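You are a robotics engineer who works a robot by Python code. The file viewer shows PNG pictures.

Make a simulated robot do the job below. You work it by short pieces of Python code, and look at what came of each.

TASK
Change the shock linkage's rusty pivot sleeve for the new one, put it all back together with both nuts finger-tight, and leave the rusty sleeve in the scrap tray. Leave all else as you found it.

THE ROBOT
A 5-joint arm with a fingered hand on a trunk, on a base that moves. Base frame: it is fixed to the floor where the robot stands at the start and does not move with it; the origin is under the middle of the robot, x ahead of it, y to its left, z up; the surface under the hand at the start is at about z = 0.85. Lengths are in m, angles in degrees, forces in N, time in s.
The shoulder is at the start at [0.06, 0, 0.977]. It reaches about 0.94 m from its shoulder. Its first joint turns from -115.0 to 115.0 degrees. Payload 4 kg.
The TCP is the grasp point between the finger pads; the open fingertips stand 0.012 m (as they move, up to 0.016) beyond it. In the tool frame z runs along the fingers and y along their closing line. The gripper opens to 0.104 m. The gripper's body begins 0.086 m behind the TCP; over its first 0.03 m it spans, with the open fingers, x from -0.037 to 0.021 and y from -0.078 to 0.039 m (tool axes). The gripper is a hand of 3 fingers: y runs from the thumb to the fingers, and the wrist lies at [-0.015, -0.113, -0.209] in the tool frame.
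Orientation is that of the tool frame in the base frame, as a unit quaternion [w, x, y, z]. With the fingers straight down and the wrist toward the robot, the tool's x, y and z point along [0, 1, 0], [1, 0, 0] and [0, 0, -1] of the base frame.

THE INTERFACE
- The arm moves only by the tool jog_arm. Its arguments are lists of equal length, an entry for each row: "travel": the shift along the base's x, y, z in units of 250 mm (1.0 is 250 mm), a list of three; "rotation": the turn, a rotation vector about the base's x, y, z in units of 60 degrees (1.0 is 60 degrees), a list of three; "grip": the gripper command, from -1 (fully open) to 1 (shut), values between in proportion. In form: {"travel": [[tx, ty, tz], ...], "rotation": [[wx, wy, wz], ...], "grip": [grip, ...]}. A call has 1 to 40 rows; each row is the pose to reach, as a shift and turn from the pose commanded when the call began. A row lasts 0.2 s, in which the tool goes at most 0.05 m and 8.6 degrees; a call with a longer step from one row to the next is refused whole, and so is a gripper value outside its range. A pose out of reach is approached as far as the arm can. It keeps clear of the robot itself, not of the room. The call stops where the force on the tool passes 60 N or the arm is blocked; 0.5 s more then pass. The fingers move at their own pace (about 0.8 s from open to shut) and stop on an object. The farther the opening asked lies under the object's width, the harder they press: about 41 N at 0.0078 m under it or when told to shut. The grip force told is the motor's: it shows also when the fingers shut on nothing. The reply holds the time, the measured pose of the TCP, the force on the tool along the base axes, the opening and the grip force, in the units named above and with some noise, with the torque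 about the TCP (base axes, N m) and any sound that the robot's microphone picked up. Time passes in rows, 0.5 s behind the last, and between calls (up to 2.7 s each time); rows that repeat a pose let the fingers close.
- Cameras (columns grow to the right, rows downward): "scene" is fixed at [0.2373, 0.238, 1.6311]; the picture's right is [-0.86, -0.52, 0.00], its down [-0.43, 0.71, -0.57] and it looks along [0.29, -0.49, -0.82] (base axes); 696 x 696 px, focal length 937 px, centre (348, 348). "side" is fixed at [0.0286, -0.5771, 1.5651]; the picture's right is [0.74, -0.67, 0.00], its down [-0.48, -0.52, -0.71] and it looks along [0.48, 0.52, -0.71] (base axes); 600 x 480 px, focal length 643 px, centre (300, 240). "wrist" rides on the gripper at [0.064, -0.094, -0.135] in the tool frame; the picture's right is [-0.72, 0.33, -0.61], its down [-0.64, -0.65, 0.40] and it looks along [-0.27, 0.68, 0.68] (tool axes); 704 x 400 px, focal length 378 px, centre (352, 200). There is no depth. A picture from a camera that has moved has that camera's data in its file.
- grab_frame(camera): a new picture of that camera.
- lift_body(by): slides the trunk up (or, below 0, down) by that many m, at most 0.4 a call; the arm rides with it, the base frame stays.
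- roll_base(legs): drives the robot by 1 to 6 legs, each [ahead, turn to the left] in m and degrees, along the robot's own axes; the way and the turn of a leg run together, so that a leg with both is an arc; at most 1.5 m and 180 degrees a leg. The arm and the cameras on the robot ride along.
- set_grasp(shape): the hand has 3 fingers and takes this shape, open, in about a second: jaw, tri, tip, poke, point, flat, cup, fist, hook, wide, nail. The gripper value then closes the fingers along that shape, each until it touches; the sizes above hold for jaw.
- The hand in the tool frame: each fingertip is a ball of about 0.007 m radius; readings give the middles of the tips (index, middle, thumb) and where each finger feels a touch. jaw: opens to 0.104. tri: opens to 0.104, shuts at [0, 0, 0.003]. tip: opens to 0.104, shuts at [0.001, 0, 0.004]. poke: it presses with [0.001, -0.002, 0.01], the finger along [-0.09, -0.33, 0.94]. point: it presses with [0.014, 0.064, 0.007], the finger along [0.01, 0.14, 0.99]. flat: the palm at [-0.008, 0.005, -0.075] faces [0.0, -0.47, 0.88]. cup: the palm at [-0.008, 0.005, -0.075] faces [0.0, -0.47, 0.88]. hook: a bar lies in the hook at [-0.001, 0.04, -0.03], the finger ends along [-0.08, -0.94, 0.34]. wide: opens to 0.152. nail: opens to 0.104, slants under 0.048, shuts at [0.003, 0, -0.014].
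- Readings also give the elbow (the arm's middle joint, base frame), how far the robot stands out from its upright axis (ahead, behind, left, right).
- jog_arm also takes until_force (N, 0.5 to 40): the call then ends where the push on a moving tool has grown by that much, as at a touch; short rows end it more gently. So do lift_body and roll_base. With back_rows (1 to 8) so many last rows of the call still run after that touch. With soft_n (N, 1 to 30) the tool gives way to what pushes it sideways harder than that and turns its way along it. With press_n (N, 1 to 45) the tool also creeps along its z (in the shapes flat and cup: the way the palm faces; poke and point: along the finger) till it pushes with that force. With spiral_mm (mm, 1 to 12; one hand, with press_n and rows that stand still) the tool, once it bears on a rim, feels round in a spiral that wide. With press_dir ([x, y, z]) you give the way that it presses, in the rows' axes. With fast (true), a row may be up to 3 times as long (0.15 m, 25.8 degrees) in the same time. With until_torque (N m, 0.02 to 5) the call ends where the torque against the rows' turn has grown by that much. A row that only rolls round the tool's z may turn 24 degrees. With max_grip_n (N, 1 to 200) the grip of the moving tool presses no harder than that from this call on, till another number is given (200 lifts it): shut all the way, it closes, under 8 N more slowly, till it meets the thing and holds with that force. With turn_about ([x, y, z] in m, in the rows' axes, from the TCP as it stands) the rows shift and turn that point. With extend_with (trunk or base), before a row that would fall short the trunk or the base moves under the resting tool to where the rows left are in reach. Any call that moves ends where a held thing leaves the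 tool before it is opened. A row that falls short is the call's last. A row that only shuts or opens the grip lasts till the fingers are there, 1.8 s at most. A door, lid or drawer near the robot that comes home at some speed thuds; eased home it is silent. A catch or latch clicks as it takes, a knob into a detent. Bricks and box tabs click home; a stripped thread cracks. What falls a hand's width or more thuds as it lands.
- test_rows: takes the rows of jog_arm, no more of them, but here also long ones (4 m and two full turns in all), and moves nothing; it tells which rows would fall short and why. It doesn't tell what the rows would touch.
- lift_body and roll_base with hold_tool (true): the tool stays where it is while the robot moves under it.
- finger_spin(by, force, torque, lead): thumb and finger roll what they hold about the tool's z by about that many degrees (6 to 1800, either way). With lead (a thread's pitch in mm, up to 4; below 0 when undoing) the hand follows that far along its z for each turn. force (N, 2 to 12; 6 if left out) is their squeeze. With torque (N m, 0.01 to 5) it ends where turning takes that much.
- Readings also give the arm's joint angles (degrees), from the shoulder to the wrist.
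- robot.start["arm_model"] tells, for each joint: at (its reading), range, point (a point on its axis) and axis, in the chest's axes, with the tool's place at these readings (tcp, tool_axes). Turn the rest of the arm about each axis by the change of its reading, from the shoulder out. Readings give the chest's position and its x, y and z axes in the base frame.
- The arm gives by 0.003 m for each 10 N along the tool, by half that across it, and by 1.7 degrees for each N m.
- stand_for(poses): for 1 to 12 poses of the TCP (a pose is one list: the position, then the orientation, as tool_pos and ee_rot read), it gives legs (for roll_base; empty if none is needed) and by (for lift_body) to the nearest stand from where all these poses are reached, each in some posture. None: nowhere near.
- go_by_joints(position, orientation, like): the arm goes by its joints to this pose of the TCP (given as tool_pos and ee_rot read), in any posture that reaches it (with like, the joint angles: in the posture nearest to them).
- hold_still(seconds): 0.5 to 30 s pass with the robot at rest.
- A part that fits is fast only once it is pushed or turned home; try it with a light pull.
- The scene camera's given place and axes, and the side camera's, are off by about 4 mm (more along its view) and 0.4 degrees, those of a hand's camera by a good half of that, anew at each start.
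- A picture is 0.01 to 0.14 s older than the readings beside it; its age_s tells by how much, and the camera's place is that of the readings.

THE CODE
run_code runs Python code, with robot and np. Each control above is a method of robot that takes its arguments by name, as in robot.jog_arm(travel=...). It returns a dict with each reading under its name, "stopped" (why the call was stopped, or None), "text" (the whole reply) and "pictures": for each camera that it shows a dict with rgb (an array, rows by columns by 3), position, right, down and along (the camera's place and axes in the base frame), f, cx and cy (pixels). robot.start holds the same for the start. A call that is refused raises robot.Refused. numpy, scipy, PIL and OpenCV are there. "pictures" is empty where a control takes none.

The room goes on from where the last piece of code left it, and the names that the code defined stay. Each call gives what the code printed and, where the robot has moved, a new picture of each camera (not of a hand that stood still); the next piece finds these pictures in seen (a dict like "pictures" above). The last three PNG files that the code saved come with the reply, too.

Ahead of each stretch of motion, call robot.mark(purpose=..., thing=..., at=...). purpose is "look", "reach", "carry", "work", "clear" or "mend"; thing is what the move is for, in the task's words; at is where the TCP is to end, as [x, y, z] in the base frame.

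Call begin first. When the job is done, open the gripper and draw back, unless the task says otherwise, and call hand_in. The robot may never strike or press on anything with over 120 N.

Request:
begin()

```text
The code runs in /workdir/runs/start0.
time_s: 0.0
tool_pos: [0.4451, 0.0232, 0.9949]
ee_rot: [-0.004, 0.705, 0.71, 0.003]
ft_force: [-0.4, -0.8, 0.9]
ft_torque: [-0.02, 0.03, -0.01]
opening: 0.1035
grasp_force: 0.0
shape: jaw
fingertips: [[0.0057, 0.0576, 0.0024], [-0.0111, 0.0594, 0.0039], [0.0001, -0.059, 0.0019]]
joint angles: [-1.0, -17.8, 0.0, 131.2, 0.0, 29.6, 0.8]
elbow: [-0.0081, 0.0006, 1.3091]
trunk travel left (down, up): [-0.49, 0.5]
robot x, y, heading: [-0.0028, -0.0005, 0.1]
stands out: [0.521, 0.286, 0.326, 0.326]
chest position: [-0.0001, 0.0002, 0.9755]
chest axes: [[1.0, 0.0, 0.0], [0.0, 1.0, -0.0001], [0.0, 0.0001, 1.0]]
at 0 s; pictures: scene, wrist, side
```

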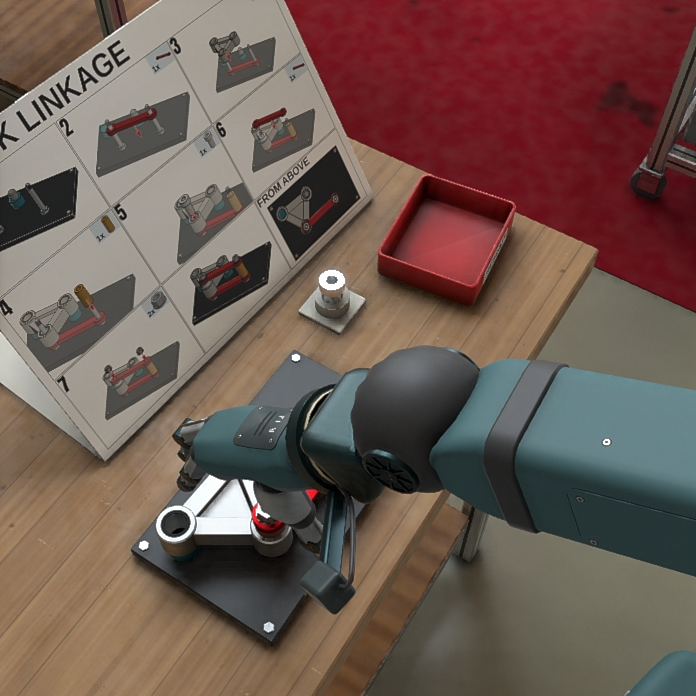

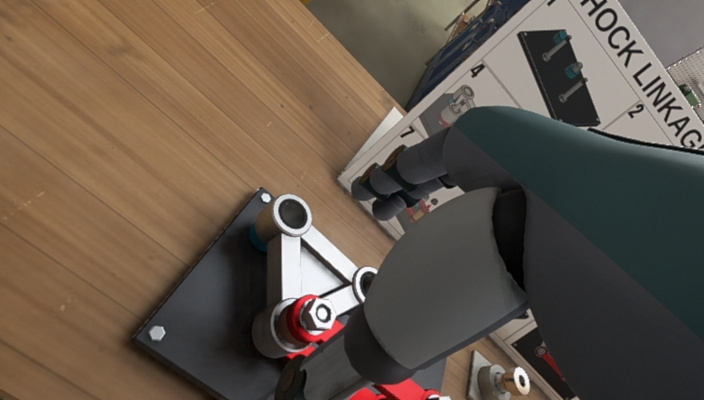

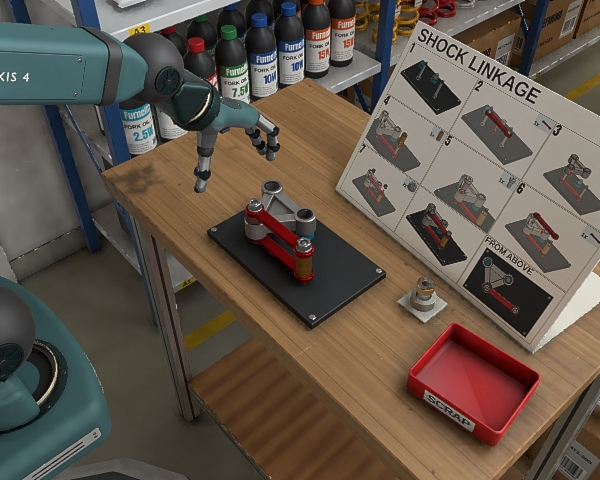

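```python
from PIL import Image
import numpy as np
S=robot.start
print(S.keys())
print(S['arm_model'])
for k,v in S['pictures'].items():
    print(k,{a:b for a,b in v.items() if a!='rgb'})
def crop(p,box,s,name):
    im=Image.fromarray(p['rgb'] if isinstance(p,dict) else p).crop(box)
    im=im.resize((int(im.width*s),int(im.height*s)),Image.BICUBIC); im.save(name)
P=S['pictures']
crop(P['scene'],(0,0,380,460),3,'a.png')
crop(P['side'],(190,160,400,340),6,'b.png')
crop(P['side'],(330,20,600,360),4,'c.png')
```

```text
dict_keys(['stopped', 'text', 'time_s', 'tool_pos', 'ee_rot', 'ft_force', 'ft_torque', 'opening', 'grasp_force', 'shape', 'fingertips', 'joint angles', 'elbow', 'trunk travel left (down, up)', 'robot x, y, heading', 'stands out', 'chest position', 'chest axes', 'pictures', 'arm_model'])
{'at': [-1.03, -17.76, 0.0, 131.19, 0.0, 29.64, 0.84], 'range': [[-112.0, 112.0], [-18.0, 155.0], [0.0, 0.0], [2.0, 147.0], [0.0, 0.0], [-115.0, 115.0], [-172.0, 172.0]], 'point': [[0.06, -0.0001, -0.0999], [0.06, -0.0001, 0.0001], [0.029, -0.0006, 0.097], [-0.0079, -0.0013, 0.3347], [0.111, 0.0008, 0.3238], [0.3323, 0.0048, 0.2279], [0.3743, 0.0056, 0.172]], 'axis': [[0.0, 0.0001, -1.0], [-0.018, 0.9998, 0.0001], [0.0, 0.0, 0.0], [-0.018, 0.9998, 0.0001], [0.0, 0.0, 0.0], [-0.018, 0.9998, 0.0001], [0.6007, 0.0109, -0.7994]], 'slides': [False, False, False, False, False, False, False], 'tcp': [0.4454, 0.0225, 0.0187], 'tool_axes': [[-0.0063, 0.9999, 0.0089], [1.0, 0.0063, -0.0014], [-0.0014, 0.0089, -1.0]]}
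scene {'position': array([0.2373, 0.238 , 1.6311]), 'right': array([-0.8562, -0.5166,  0.    ]), 'down': array([-0.4257,  0.7055, -0.5666]), 'along': array([ 0.2927, -0.4852, -0.824 ]), 'f': 936.7, 'cx': 348.0, 'cy': 348.0, 'age_s': 0.126}
wrist {'position': array([0.3496, 0.0842, 1.1313]), 'right': array([ 0.3313, -0.7216,  0.6079]), 'down': array([-0.6502, -0.6415, -0.4072]), 'along': array([ 0.6838, -0.2603, -0.6817]), 'f': 378.0, 'cx': 352.0, 'cy': 200.0, 'age_s': 0.13}
side {'position': array([ 0.0286, -0.5771,  1.5651]), 'right': array([ 0.7382, -0.6746,  0.    ]), 'down': array([-0.4767, -0.5217, -0.7076]), 'along': array([ 0.4773,  0.5223, -0.7067]), 'f': 643.0, 'cx': 300.0, 'cy': 240.0, 'age_s': 0.108}
at 0 s; pictures: a.png, b.png, c.png
```

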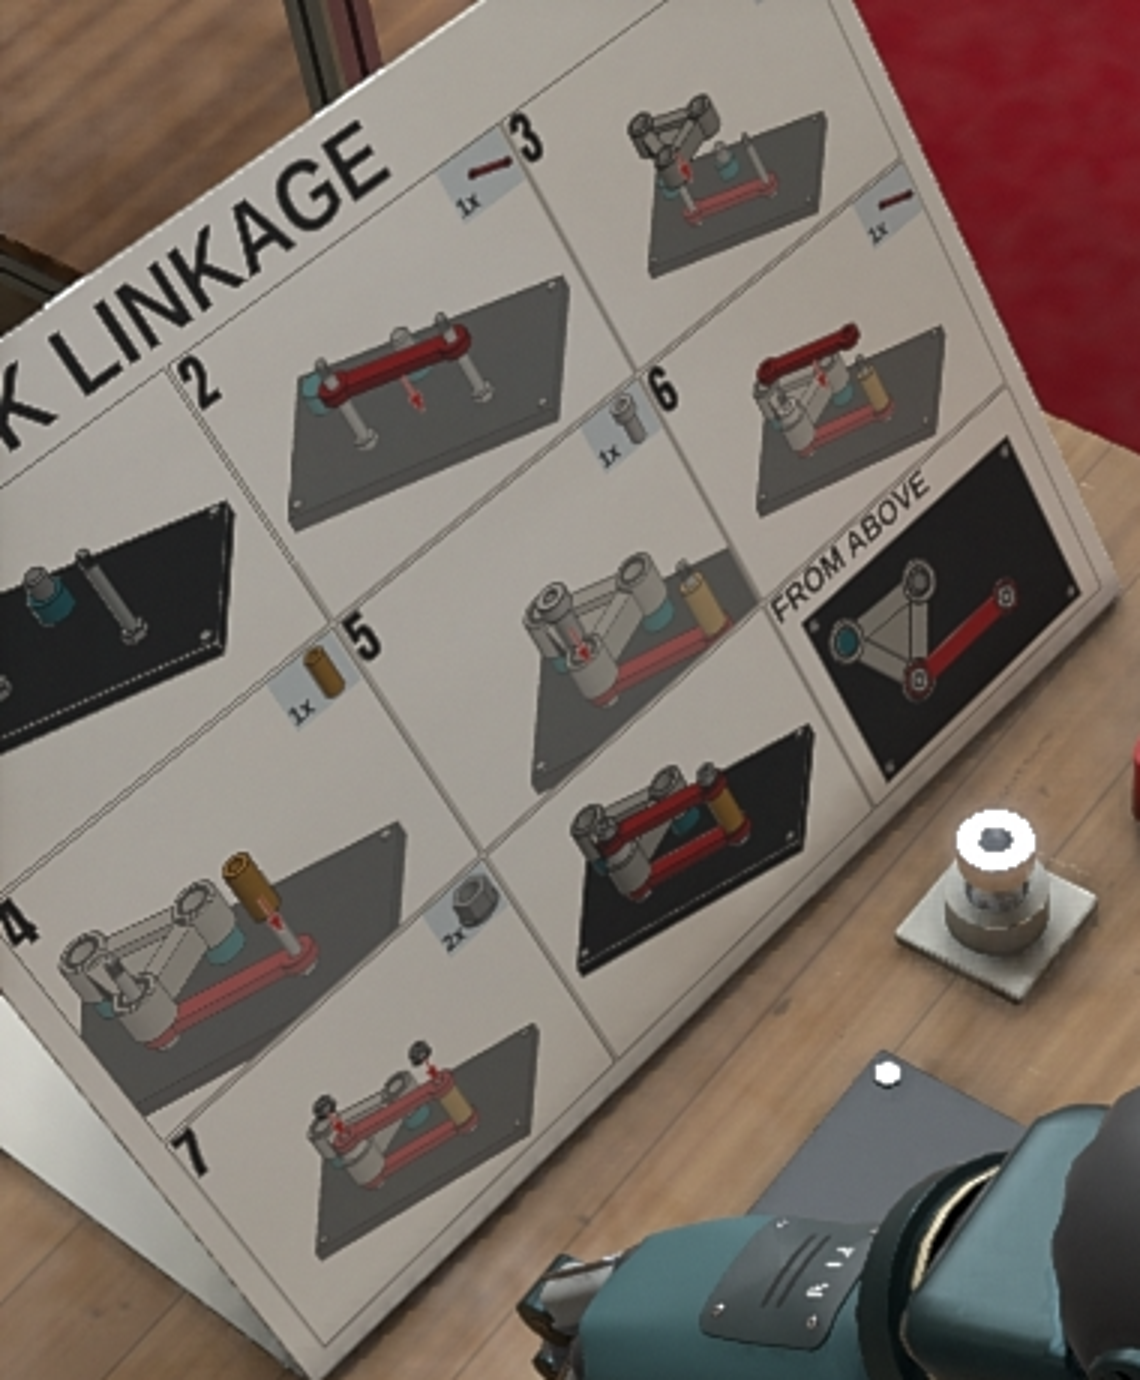

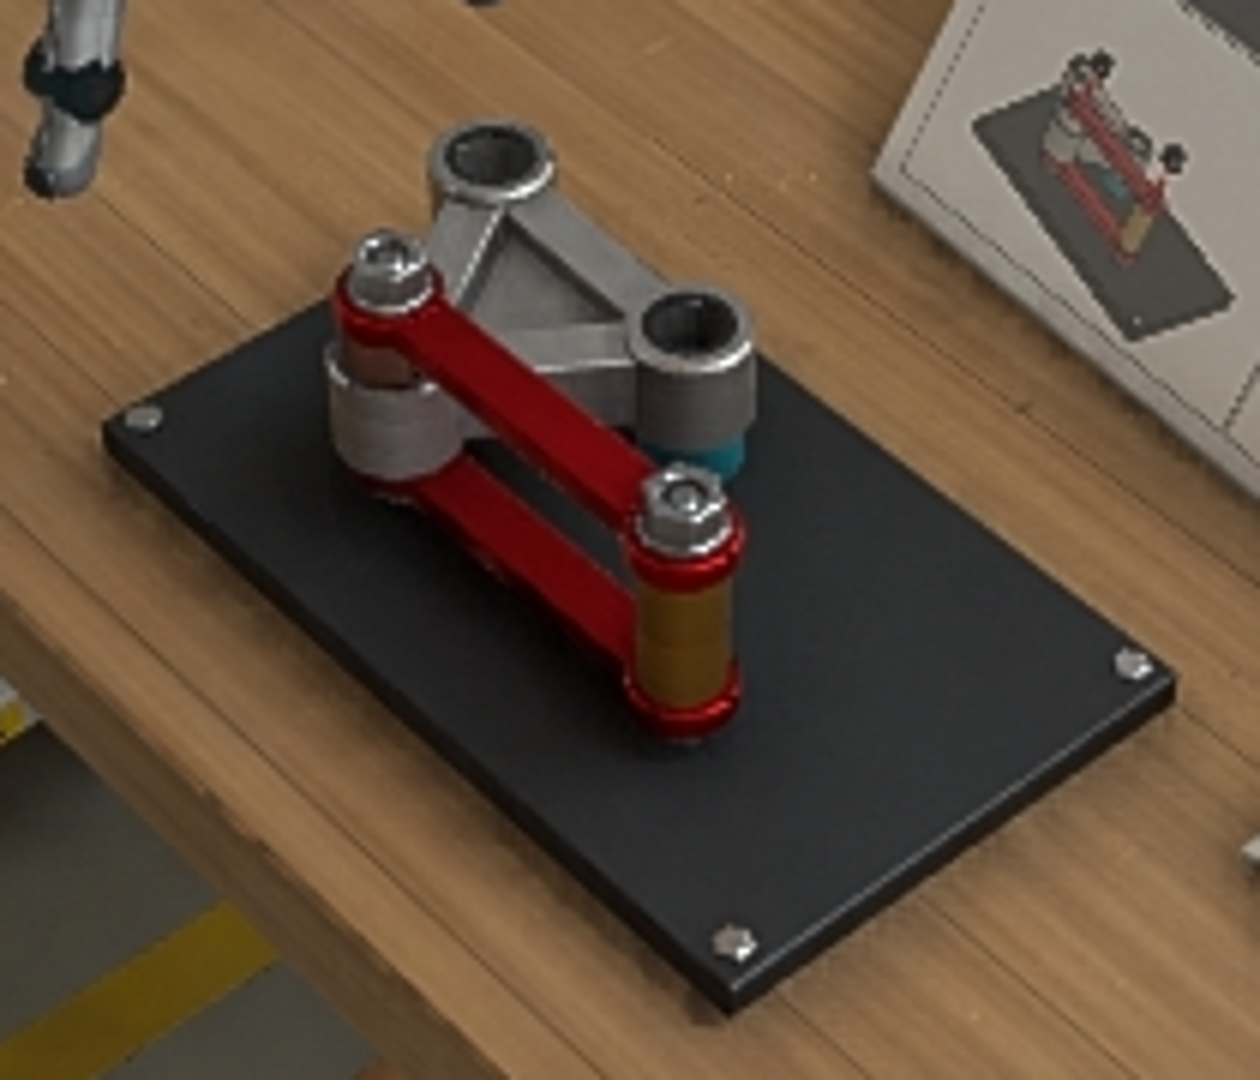

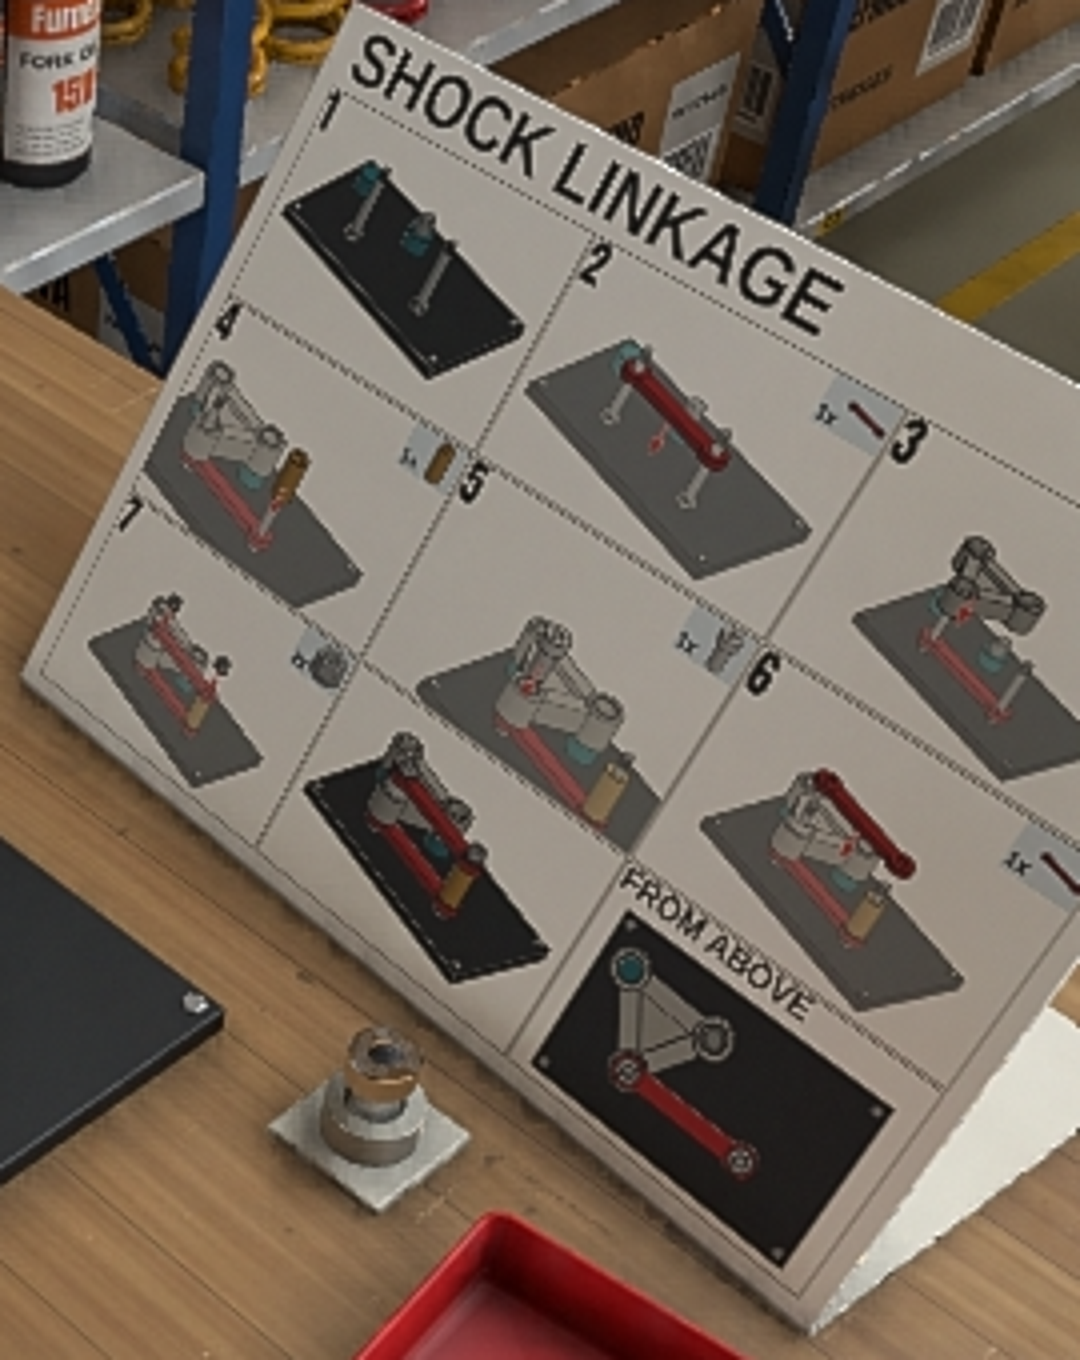

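```python
import cv2
from scipy.spatial.transform import Rotation as Rot
def grab(cam,n=1):
    ims=[]
    for i in range(n):
        r=robot.grab_frame(camera=cam)
        p=r['pictures'][cam]; ims.append(p['rgb'].astype(float))
    p=dict(p); p['rgb']=np.clip(np.mean(ims,0)+.5,0,255).astype(np.uint8)
    return p
def ray(p,u,v):
    d=np.array(p['along'])+np.array(p['right'])*(u-p['cx'])/p['f']+np.array(p['down'])*(v-p['cy'])/p['f']
    return np.array(p['position'],float),d/np.linalg.norm(d)
def onz(p,u,v,z):
    o,d=ray(p,u,v); return o+d*(z-o[2])/d[2]
def proj(p,X):
    d=np.array(X)-p['position']; z=d@p['along']
    return np.stack([p['cx']+p['f']*(d@p['right'])/z,p['cy']+p['f']*(d@p['down'])/z],-1)
def tri(obs):
    A=np.zeros((3,3));b=np.zeros(3)
    for p,u,v in obs:
        o,d=ray(p,u,v);M=np.eye(3)-np.outer(d,d);A+=M;b+=M@o
    X=np.linalg.solve(A,b)
    return X,[np.round(proj(p,X)-[u,v],1) for p,u,v in obs]
def zoom(p,box,s,name,pts=None,grid=10,gain=1.0):
    rgb=p['rgb'] if isinstance(p,dict) else p
    x0,y0,x1,y1=[int(b) for b in box]
    im=np.array(Image.fromarray(rgb).crop((x0,y0,x1,y1)).resize((int((x1-x0)*s),int((y1-y0)*s)),Image.BICUBIC))
    if gain!=1: im=(255*(im/255.)**(1/gain)).astype(np.uint8)
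    im=im.copy()
    if grid:
        for x in range((x0//grid+1)*grid,x1,grid):
            X=int((x-x0)*s); cv2.line(im,(X,0),(X,8),(255,255,0),1); cv2.putText(im,str(x),(X-12,20),0,0.4,(255,255,0),1)
        for y in range((y0//grid+1)*grid,y1,grid):
            Y=int((y-y0)*s); cv2.line(im,(0,Y),(8,Y),(255,255,0),1); cv2.putText(im,str(y),(10,Y+4),0,0.4,(255,255,0),1)
    if pts is not None:
        for q in np.array(pts).reshape(-1,2):
            cv2.circle(im,(int(round((q[0]-x0)*s)),int(round((q[1]-y0)*s))),1,(0,255,0),-1)
    Image.fromarray(im).save(name)
sc0=grab('scene',6); sd0=grab('side',6); wr0=grab('wrist',6)
zoom(sc0,(120,440,360,660),5,'a.png')
zoom(sd0,(230,170,330,300),10,'b.png',gain=1.3)
zoom(wr0,(120,170,560,400),3,'c.png',grid=20)
```

```text
at 0 s; pictures: a.png, b.png, c.png
```

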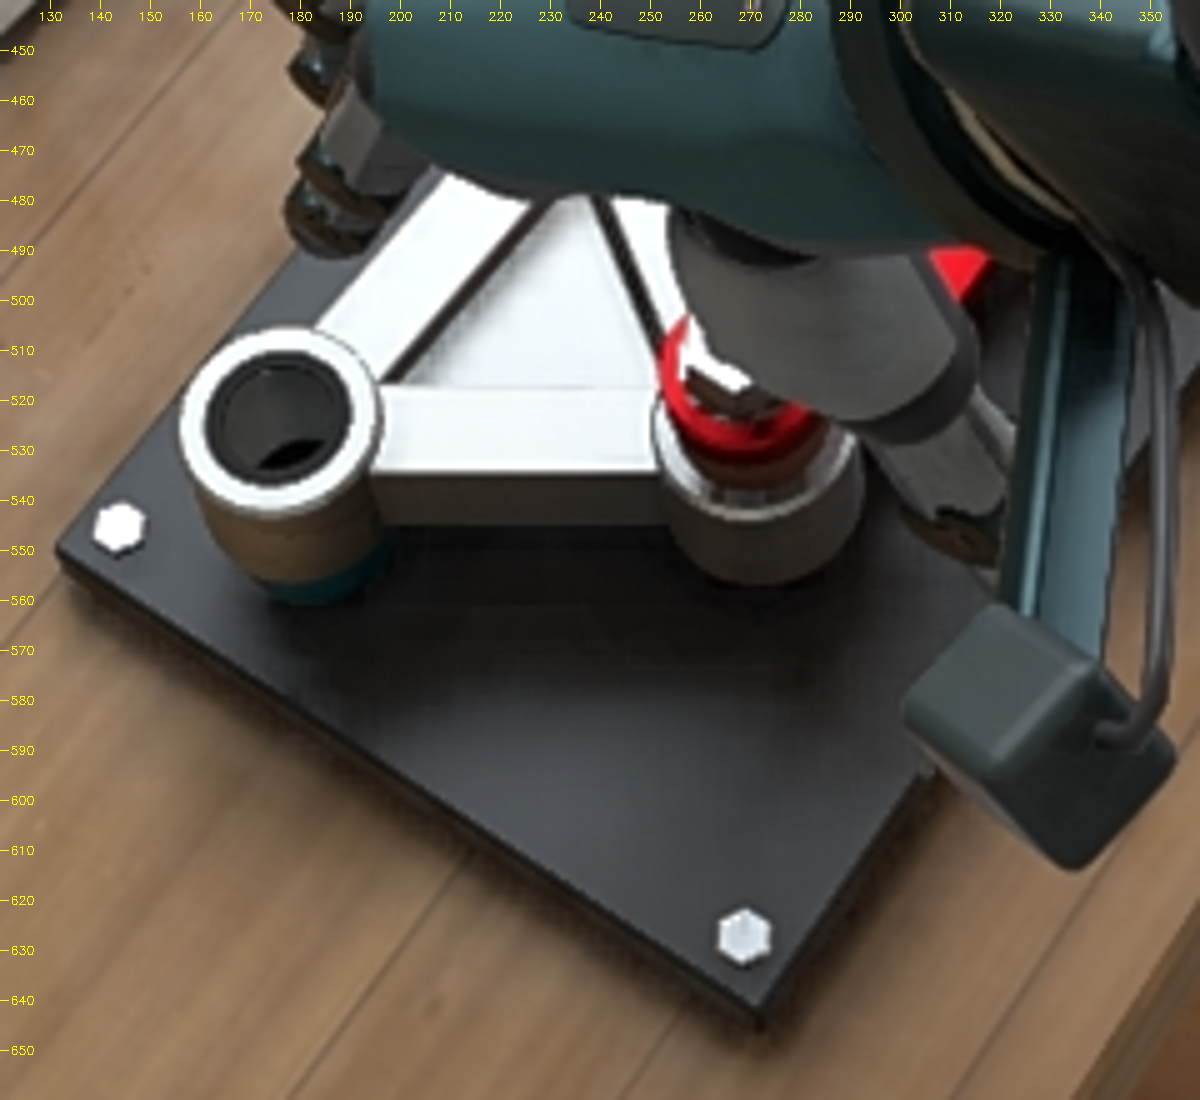

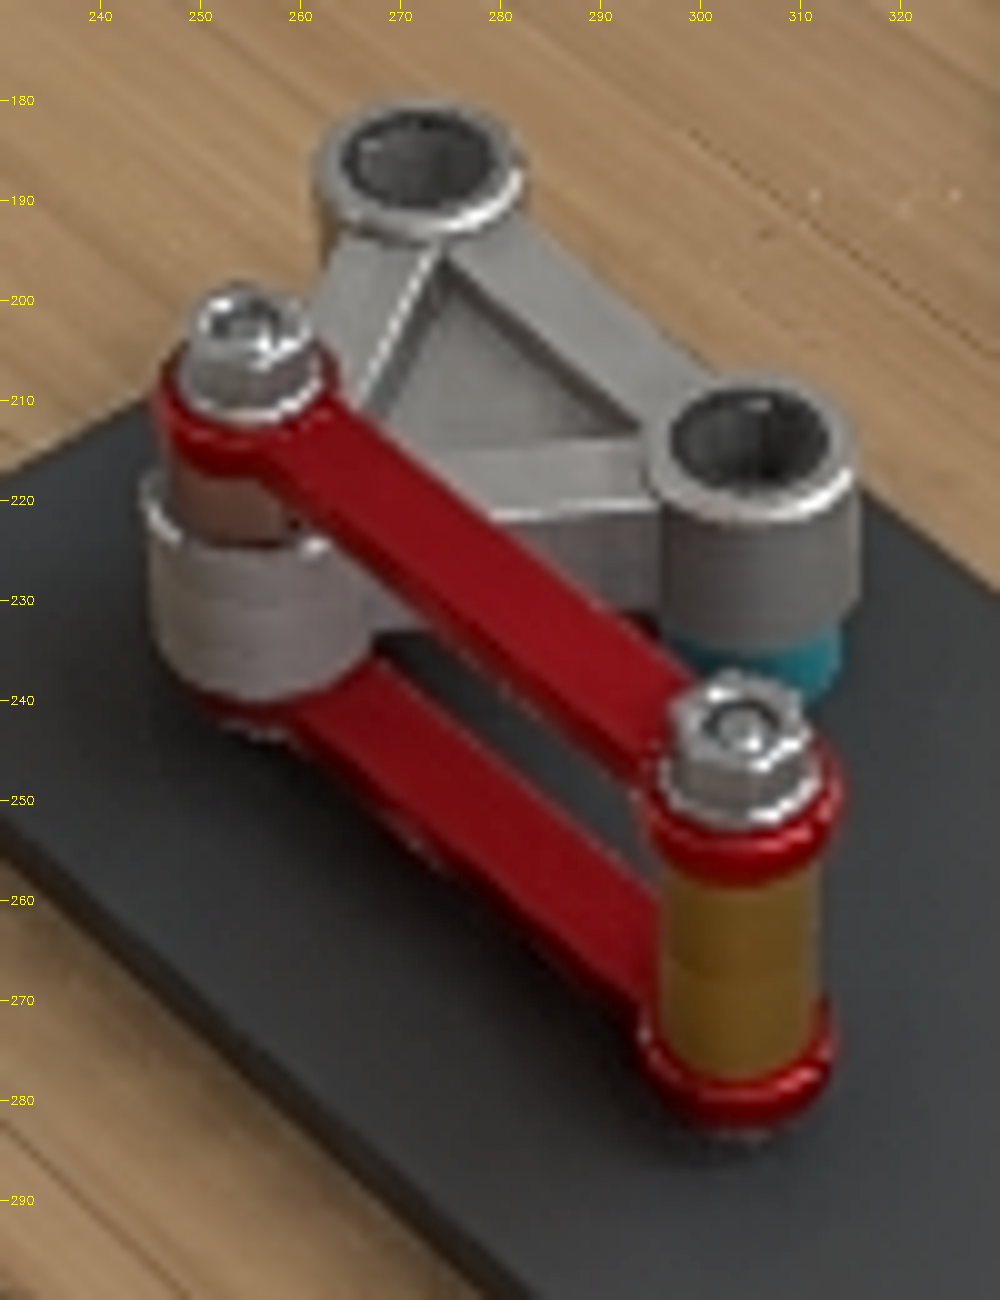

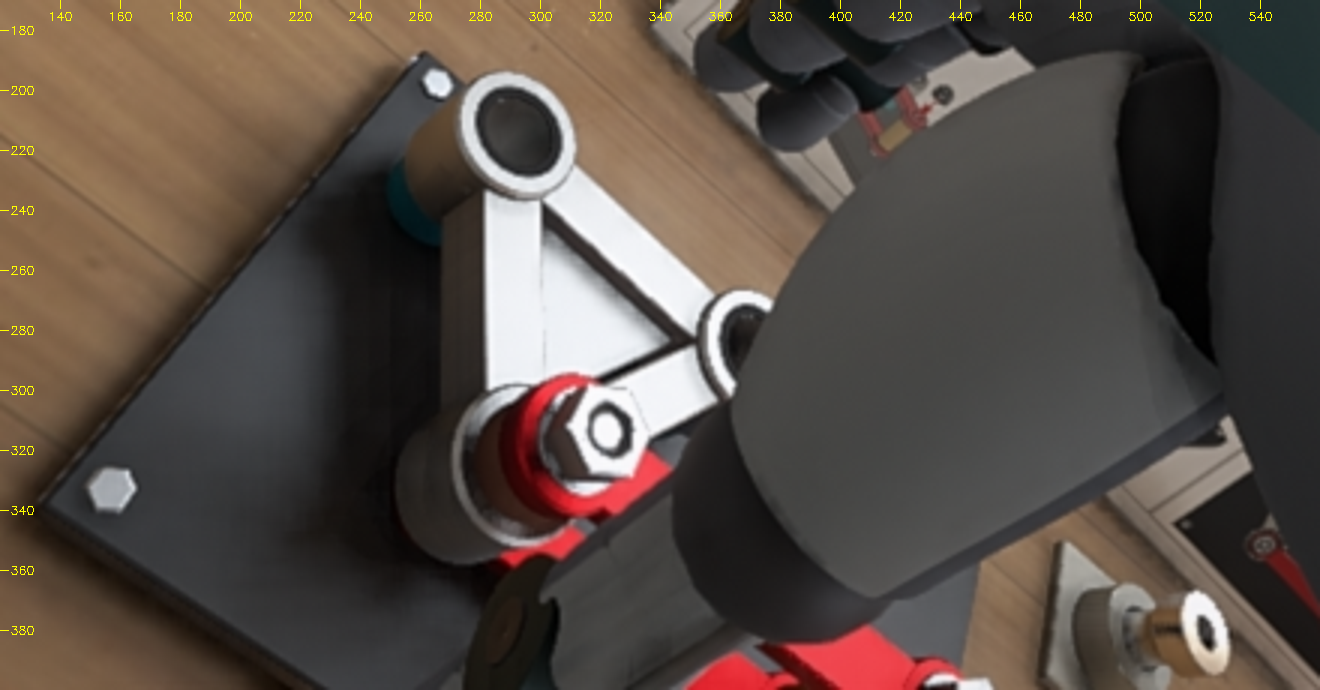

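```python
zoom(sc0,(280,255,380,375),9,'a.png')
zoom(sd0,(355,255,455,335),11,'b.png',gain=1.2)
zoom(wr0,(460,340,550,400),11,'c.png',grid=10)
```

```text
at 0 s; pictures: a.png, b.png, c.png
```

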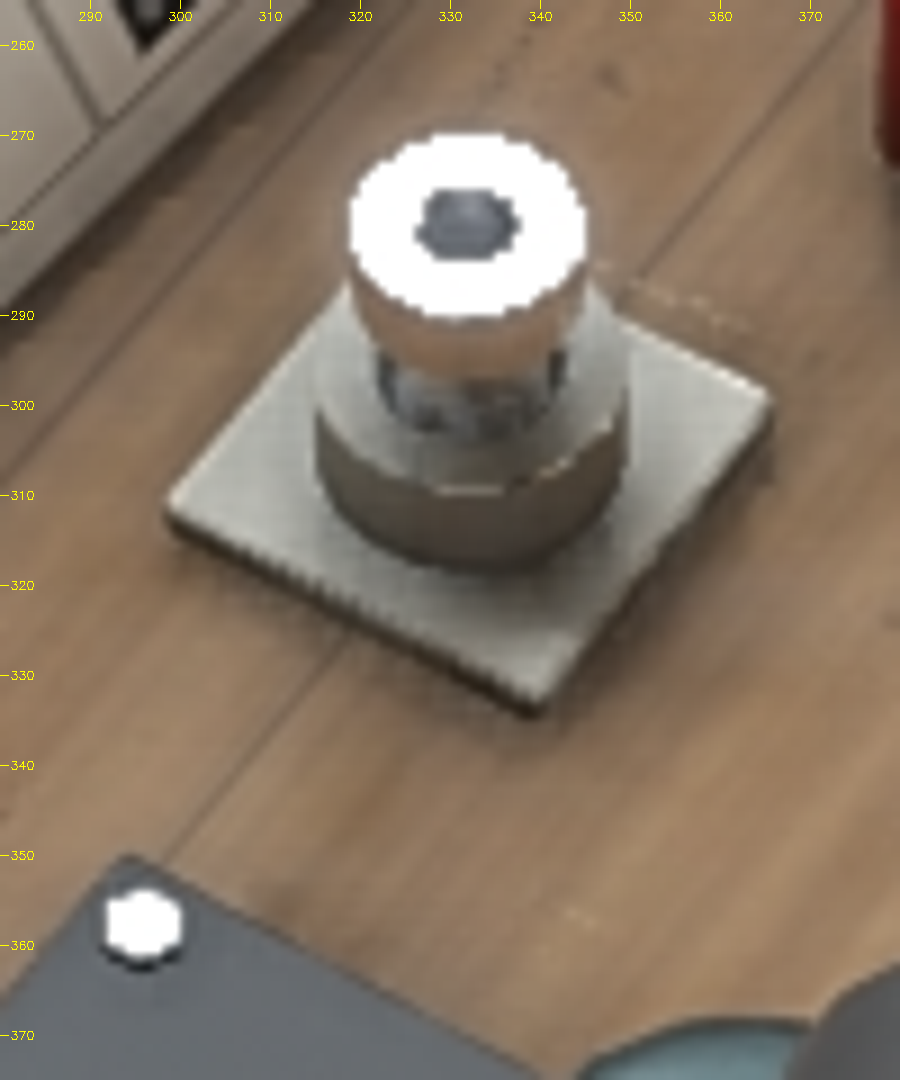

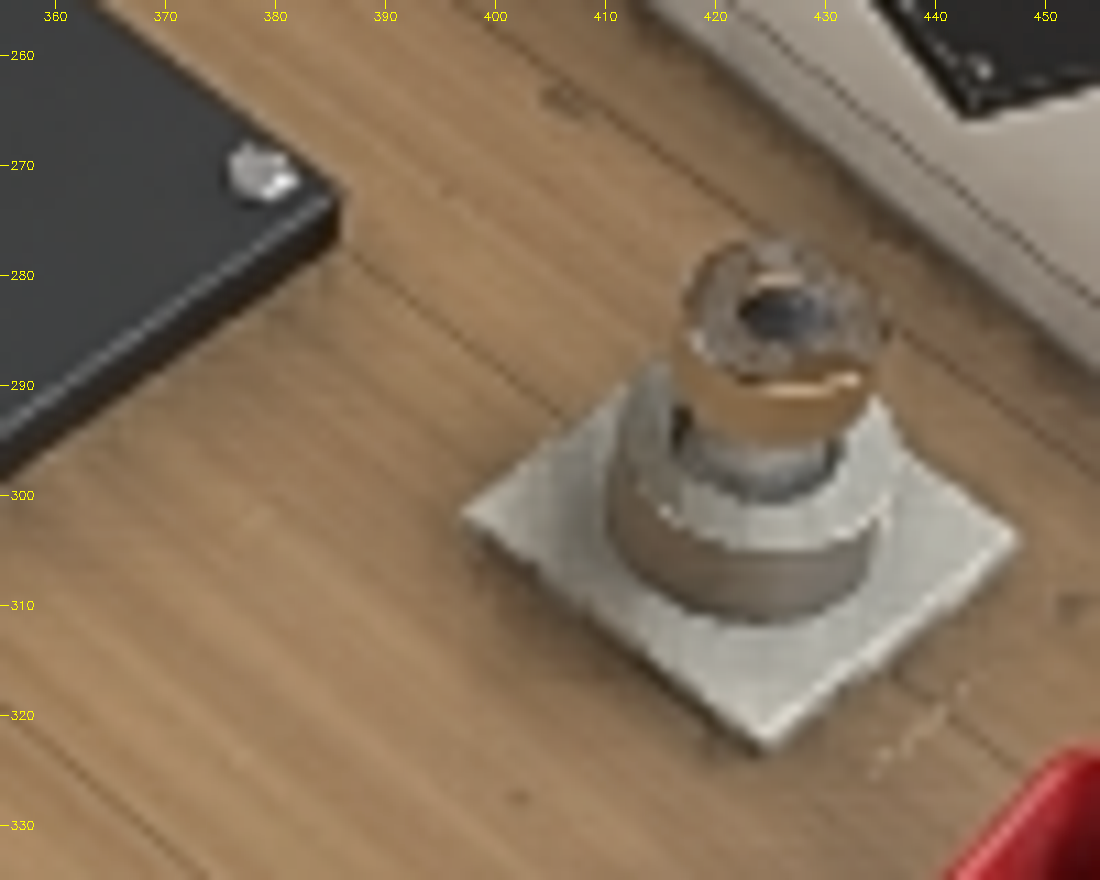

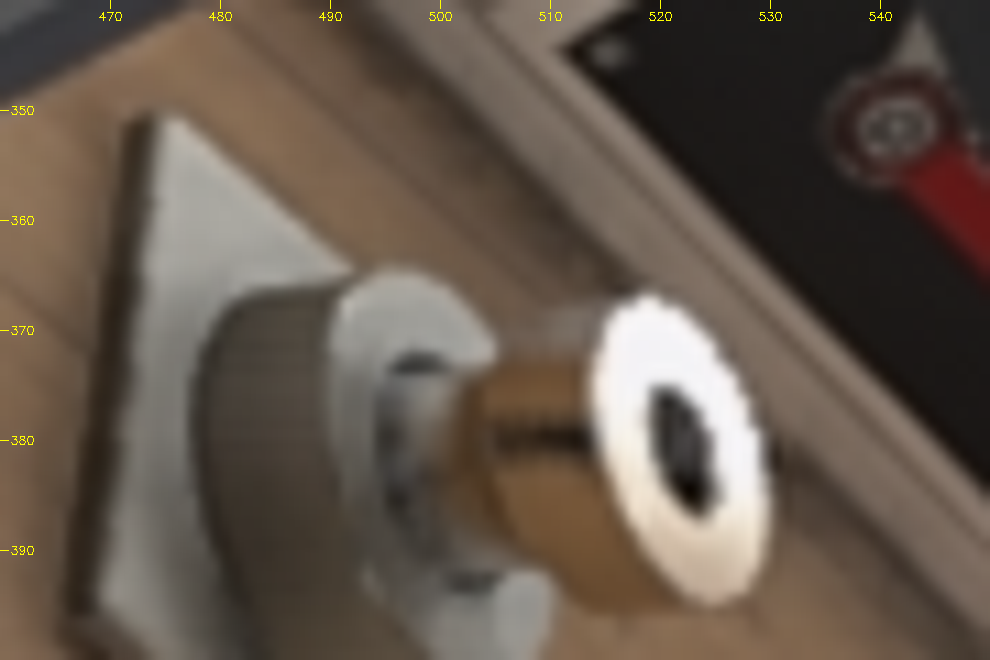

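```python
zoom(sc0,(160,110,290,270),7,'a.png',gain=1.2,grid=0)
zoom(sd0,(200,200,400,335),6,'b.png',gain=1.2)
zoom(wr0,(240,270,360,380),9,'c.png',grid=10,gain=1.2)
```

```text
at 0 s; pictures: a.png, b.png, c.png
```

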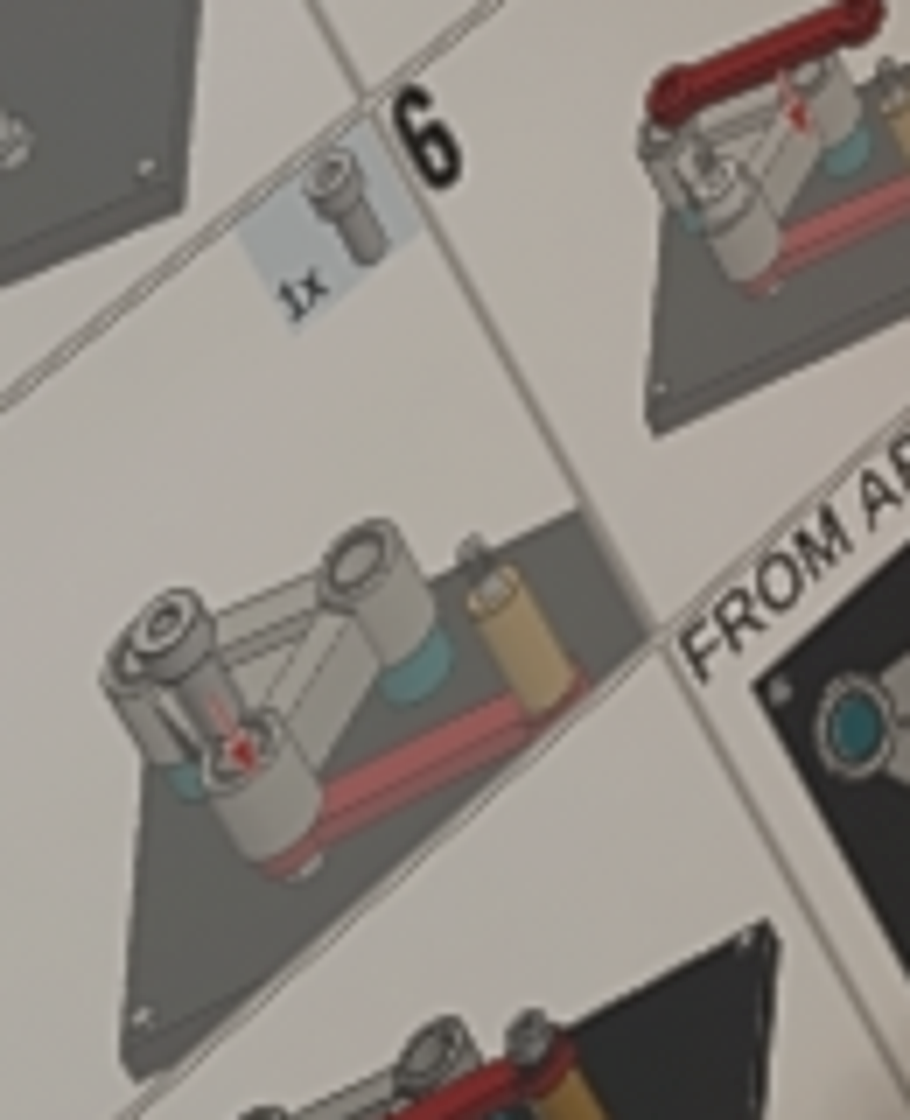

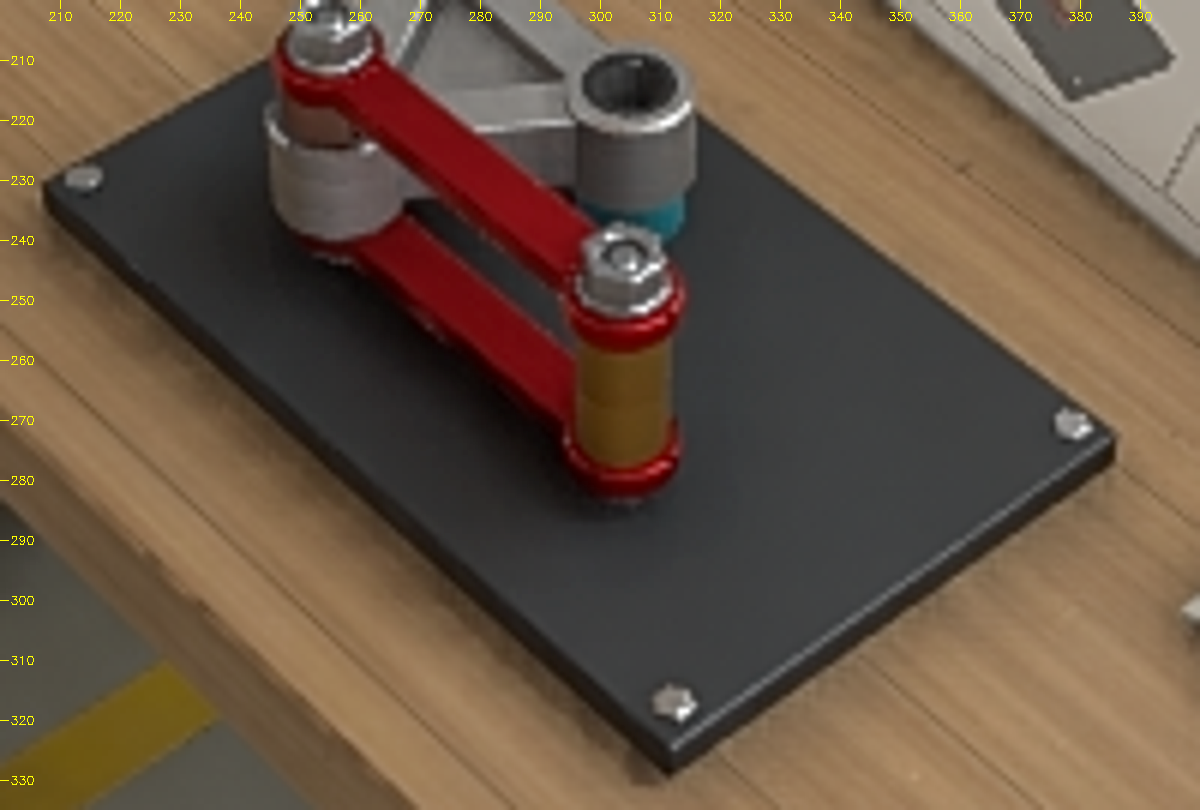

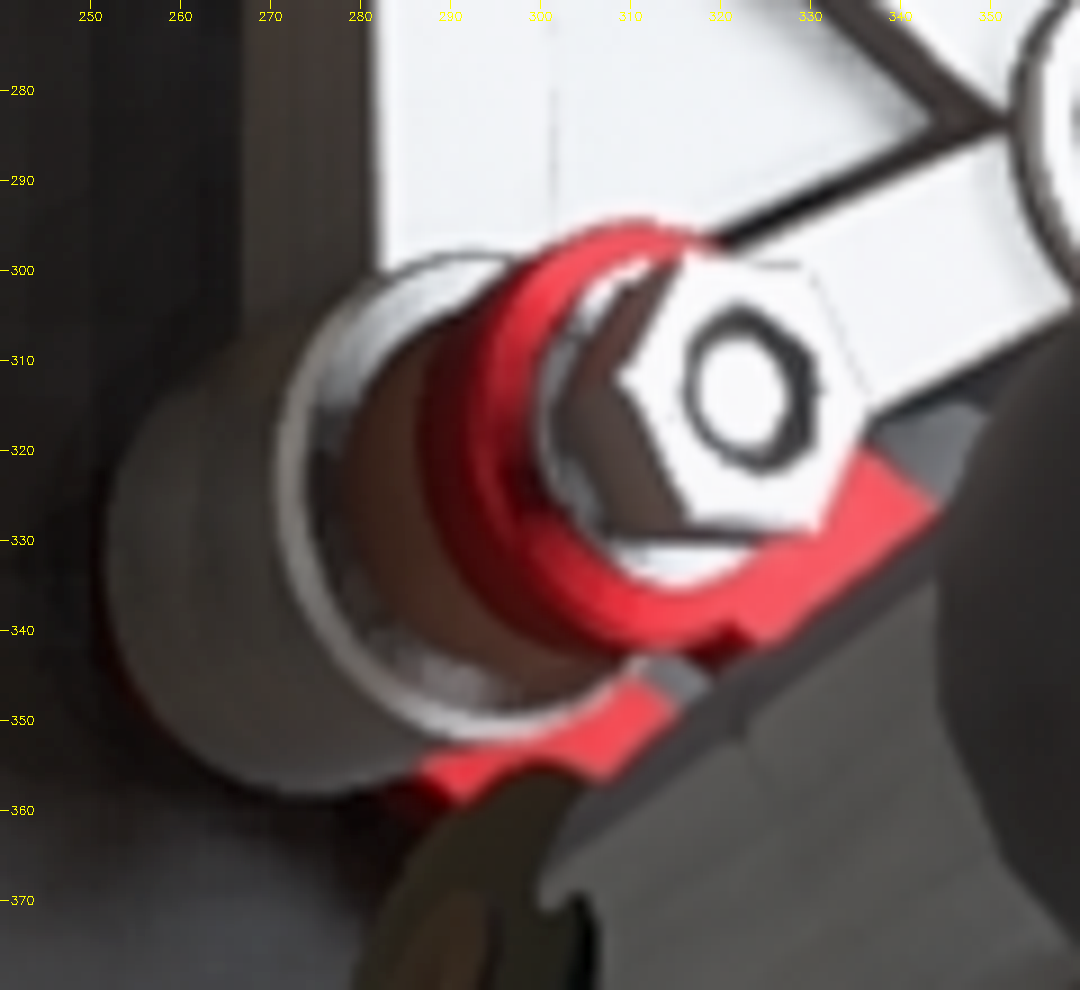

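```python
from scipy.optimize import least_squares
def qR(q): return Rot.from_quat([q[1],q[2],q[3],q[0]]).as_matrix()
def adj(p,x):
    R=np.stack([p['right'],p['down'],p['along']],1)
    U,_,Vt=np.linalg.svd(R);R=U@Vt
    R2=R@Rot.from_rotvec(x[3:6]).as_matrix()
    q=dict(p); q['position']=np.array(p['position'])+R@x[:3]
    q['right'],q['down'],q['along']=R2[:,0],R2[:,1],R2[:,2]
    return q
PIC={'sc0':('scene',sc0),'sd0':('side',sd0),'wr0':('wrist',wr0)}
OBS={
'bBL':[('sc0',268.8,627.2),('sd0',214.0,229.3),('wr0',157.3,333.3)],
'bFL':[('sc0',143.8,545.5),('wr0',265.8,197.7)],
'bFR':[('sc0',295.8,357.6),('sd0',378.7,270.2)],
'r1':[('sc0',175.8,523.6),('sd0',272,185.9),('wr0',292.8,214.3)],
'nA':[('sd0',254.4,202.4),('wr0',323.2,313.5)],
'new':[('sc0',331.9,279.9),('sd0',426.2,283.4),('wr0',522,381)],
'st1':[('sc0',298.5,310.7),('wr0',475,350.5)],
'st2':[('sc0',339.5,332.5),('sd0',397,301.5),('wr0',469,394.5)],
'st3':[('sc0',365.7,299.3),('sd0',424.7,322.5)],
}
CI={'scene':0,'side':1,'wrist':2}
def bundle(extra=None,verbose=True):
    names=list(OBS)
    X0=[tri([(PIC[k][1],u,v) for k,u,v in OBS[n]])[0] for n in names]
    sig=np.array([[.003,.003,.005,.005,.005,.005],[.003,.003,.005,.005,.005,.005],[.002,.002,.003,.003,.003,.003]])
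    def f(x):
        c=x[:18].reshape(3,6); X=dict(zip(names,x[18:].reshape(-1,3)))
        r=list((c/sig).ravel())
        cams={k:adj(p,c[CI[t]]) for k,(t,p) in PIC.items()}
        for n in names:
            for k,u,v in OBS[n]:
                r+=list((proj(cams[k],X[n])-[u,v])/0.5)
        if extra: r+=extra(X,cams)
        return np.array(r)
    s=least_squares(f,np.r_[np.zeros(18),np.ravel(X0)],x_scale=0.001)
    c=s.x[:18].reshape(3,6); X=dict(zip(names,s.x[18:].reshape(-1,3)))
    cov=np.linalg.inv(s.jac.T@s.jac); sd=np.sqrt(np.diag(cov))[18:].reshape(-1,3)
    if verbose:
        print('cost',s.cost); print(np.round(c*1000,1))
        for n,e in zip(names,sd):
            print(n,np.round(X[n],4),np.round(e*1000,1),[tuple(np.round(proj(adj(PIC[k][1],c[CI[PIC[k][0]]]),X[n])-[u,v],1)) for k,u,v in OBS[n]])
    return c,X
def ex(X,cams):
    return [(X['bBL'][2]-X['bFL'][2])/.0002,(X['bBL'][2]-X['bFR'][2])/.0002,(X['st1'][2]-X['st2'][2])/.0004,(X['st3'][2]-X['st2'][2])/.0004,
      ((X['bBL']-X['bFL'])@(X['bFR']-X['bFL']))/.25/.0003]
np.set_printoptions(suppress=True,precision=4,legacy='1.25')
CC,X=bundle(ex)
sc=adj(sc0,CC[0]);sd=adj(sd0,CC[1]);wr=adj(wr0,CC[2])
nB=onz(sd,304,242.3,X['nA'][2]);print('nB',nB,np.linalg.norm(nB-X['nA']))
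print('r2',onz(sd,305,213.8,X['r1'][2]))
print('bBR',onz(sd,312.3,316.6,X['bBL'][2]))
```

```text
cost 3.3353070610238964
[[ 1.3  0.4  0.8  0.5  2.9 -3.2]
 [-1.  -1.4 -2.2  2.8 -4.2  0.7]
 [ 0.1 -0.2  2.   0.5 -0.2  1.9]]
bBL [0.4172 0.0574 0.8657] [2.3 1.9 3.5] [(0.1, -0.1), (-0.2, -0.1), (0.0, -0.0)]
bFL [0.5493 0.0543 0.8657] [2.9 2.  3.5] [(0.1, -0.0), (-0.0, -0.1)]
bFR [ 0.5438 -0.1781  0.8657] [2.9 2.4 3.5] [(-0.2, 0.0), (-0.0, 0.3)]
r1 [0.5211 0.0358 0.9086] [2.7 1.9 3.4] [(-0.1, 0.1), (-0.1, 0.1), (0.2, 0.0)]
nA [ 0.4543 -0.0047  0.9405] [2.4 1.9 3.1] [(0.1, -0.1), (-0.1, 0.1)]
new [ 0.5505 -0.2575  0.8987] [2.8 2.6 3.2] [(0.1, 0.0), (0.1, -0.1), (-0.1, 0.0)]
st1 [ 0.5765 -0.2335  0.8567] [3.  2.6 3.5] [(0.1, 0.1), (0.1, -0.2)]
st2 [ 0.5261 -0.2318  0.8567] [2.8 2.5 3.4] [(-0.0, 0.1), (0.3, -0.1), (-0.2, 0.2)]
st3 [ 0.5253 -0.2825  0.8566] [2.8 2.7 3.4] [(-0.1, -0.2), (-0.3, 0.1)]
nB [ 0.4517 -0.1153  0.9405] 0.11057714949488313
r2 [ 0.5157 -0.0478  0.9086]
bBR [ 0.4125 -0.175   0.8657]
at 0 s; pictures: none, as the robot has not moved
```

```python
hexp=[(316,298.5),(329.5,299.5),(337,316),(330.5,329),(316.5,327.7),(309,312)]
H=np.array([onz(wr,u,v,X['nA'][2]) for u,v in hexp]); c=H.mean(0);print(c,np.linalg.norm(H-c,axis=1),np.degrees(np.arctan2(*(H-c)[:,1::-1].T)))
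def circ(c,r,z,n=72):
    a=np.linspace(0,2*np.pi,n,endpoint=False); return np.c_[c[0]+r*np.cos(a),c[1]+r*np.sin(a),np.full(n,z)]
def fitc(p,pts,c,z0=.93,r0=.01,freec=False):
    def f(x):
        cc=x[2:4] if freec else c[:2]
        return [np.linalg.norm(onz(p,u,v,x[0])[:2]-cc)-x[1] for u,v in pts]
    s=least_squares(f,[z0,r0,c[0],c[1]] if freec else [z0,r0],x_scale=.001); return np.round(s.x,4),np.round(np.abs(s.fun).max()*1000,2)
def Z(pts,x0,y0,s): return [(x0+a/s,y0+b/s) for a,b in pts]
A=X['nA']
print('flange top',fitc(wr,Z([(650,258),(590,295),(540,390),(545,470),(600,555),(680,588),(750,555)],240,270,9),A))
print('link top',fitc(wr,Z([(715,238),(635,218),(540,262),(485,340),(470,420),(490,520),(560,605),(660,640)],240,270,9),A))
print('link bot',fitc(wr,Z([(470,310),(425,390),(425,480),(470,575),(540,635),(610,655)],240,270,9),A))
print('collar bot',fitc(wr,Z([(420,335),(365,395),(345,470),(365,570),(440,660),(520,705)],240,270,9),A))
print('boss top',fitc(wr,Z([(470,250),(380,272),(310,345),(275,470),(300,600),(400,710),(500,740),(600,710)],240,270,9),A))
print('boss bot',fitc(wr,Z([(150,410),(108,520),(115,640),(190,750),(300,795),(380,778)],240,270,9),A))
print('nut hole',fitc(wr,Z([(740,305),(690,360),(700,440),(760,475),(815,440),(815,370)],240,270,9),A))
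print('stud',fitc(wr,Z([(735,335),(700,370),(715,425),(760,442),(788,410),(775,355)],240,270,9),A))
print('hex bottom', [np.round(tri([(wr,u,v),({'position':np.r_[h[:2],2],'along':np.array([0,0,-1.]),'right':np.array([1.,0,0]),'down':np.array([0,-1.,0]),'f':1,'cx':0,'cy':0},0,0)])[0],4) for (u,v),h in zip(Z([(620,290),(553,415),(610,545)],240,270,9),H[[0,5,4]])])
N=X['new']
print('new top',fitc(sc,Z([(350,225),(468,130),(587,225),(468,318)],280,255,9),N,z0=.9))
print('new hole',fitc(sc,Z([(416,225),(468,187),(520,225),(468,262)],280,255,9),N,z0=.9))
print('new collar bot',fitc(wr,Z([(500,365),(478,440),(500,520),(560,590),(630,612)],460,340,11),N,z0=.89))
print('holder top',fitc(sc,Z([(315,380),(340,440),(400,480),(470,495),(550,475),(610,420),(630,370)],280,255,9),N,z0=.87))
print('holder hole',fitc(sc,Z([(378,375),(410,425),(470,442),(540,420),(567,370)],280,255,9),N,z0=.87))
for nm,pts in [('tray',[((425,175),None),((516,204),None),((478,288),None),((378,252),None)])]: pass
zoom(sc0,(360,160,540,320),6,'a.png'); zoom(sd0,(390,310,560,460),6,'b.png')
```

```text
[ 0.4543 -0.0048  0.9405] [0.0097 0.01   0.0099 0.0097 0.0096 0.0098] [  59.1433    0.1927  -64.7881 -121.2643  178.4063  117.943 ]
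flange top (array([0.9314, 0.0105]), 0.46)
link top (array([0.9291, 0.014 ]), 0.41)
link bot (array([0.9214, 0.0134]), 0.29)
collar bot (array([0.9115, 0.0139]), 1.51)
boss top (array([0.9073, 0.0172]), 0.27)
boss bot (array([0.88  , 0.0174]), 0.18)
nut hole (array([0.9412, 0.0054]), 0.22)
stud (array([0.9403, 0.0035]), 0.28)
hex bottom [array([0.4592, 0.0034, 0.9323]), array([0.4495, 0.0036, 0.9317]), array([ 0.4448, -0.0046,  0.9311])]
new top (array([0.8988, 0.0132]), 0.19)
new hole (array([0.8986, 0.0055]), 0.26)
new collar bot (array([0.8869, 0.0129]), 1.8)
holder top (array([0.8727, 0.0178]), 0.34)
holder hole (array([0.8729, 0.0108]), 0.3)
at 0 s; pictures: a.png, b.png
```

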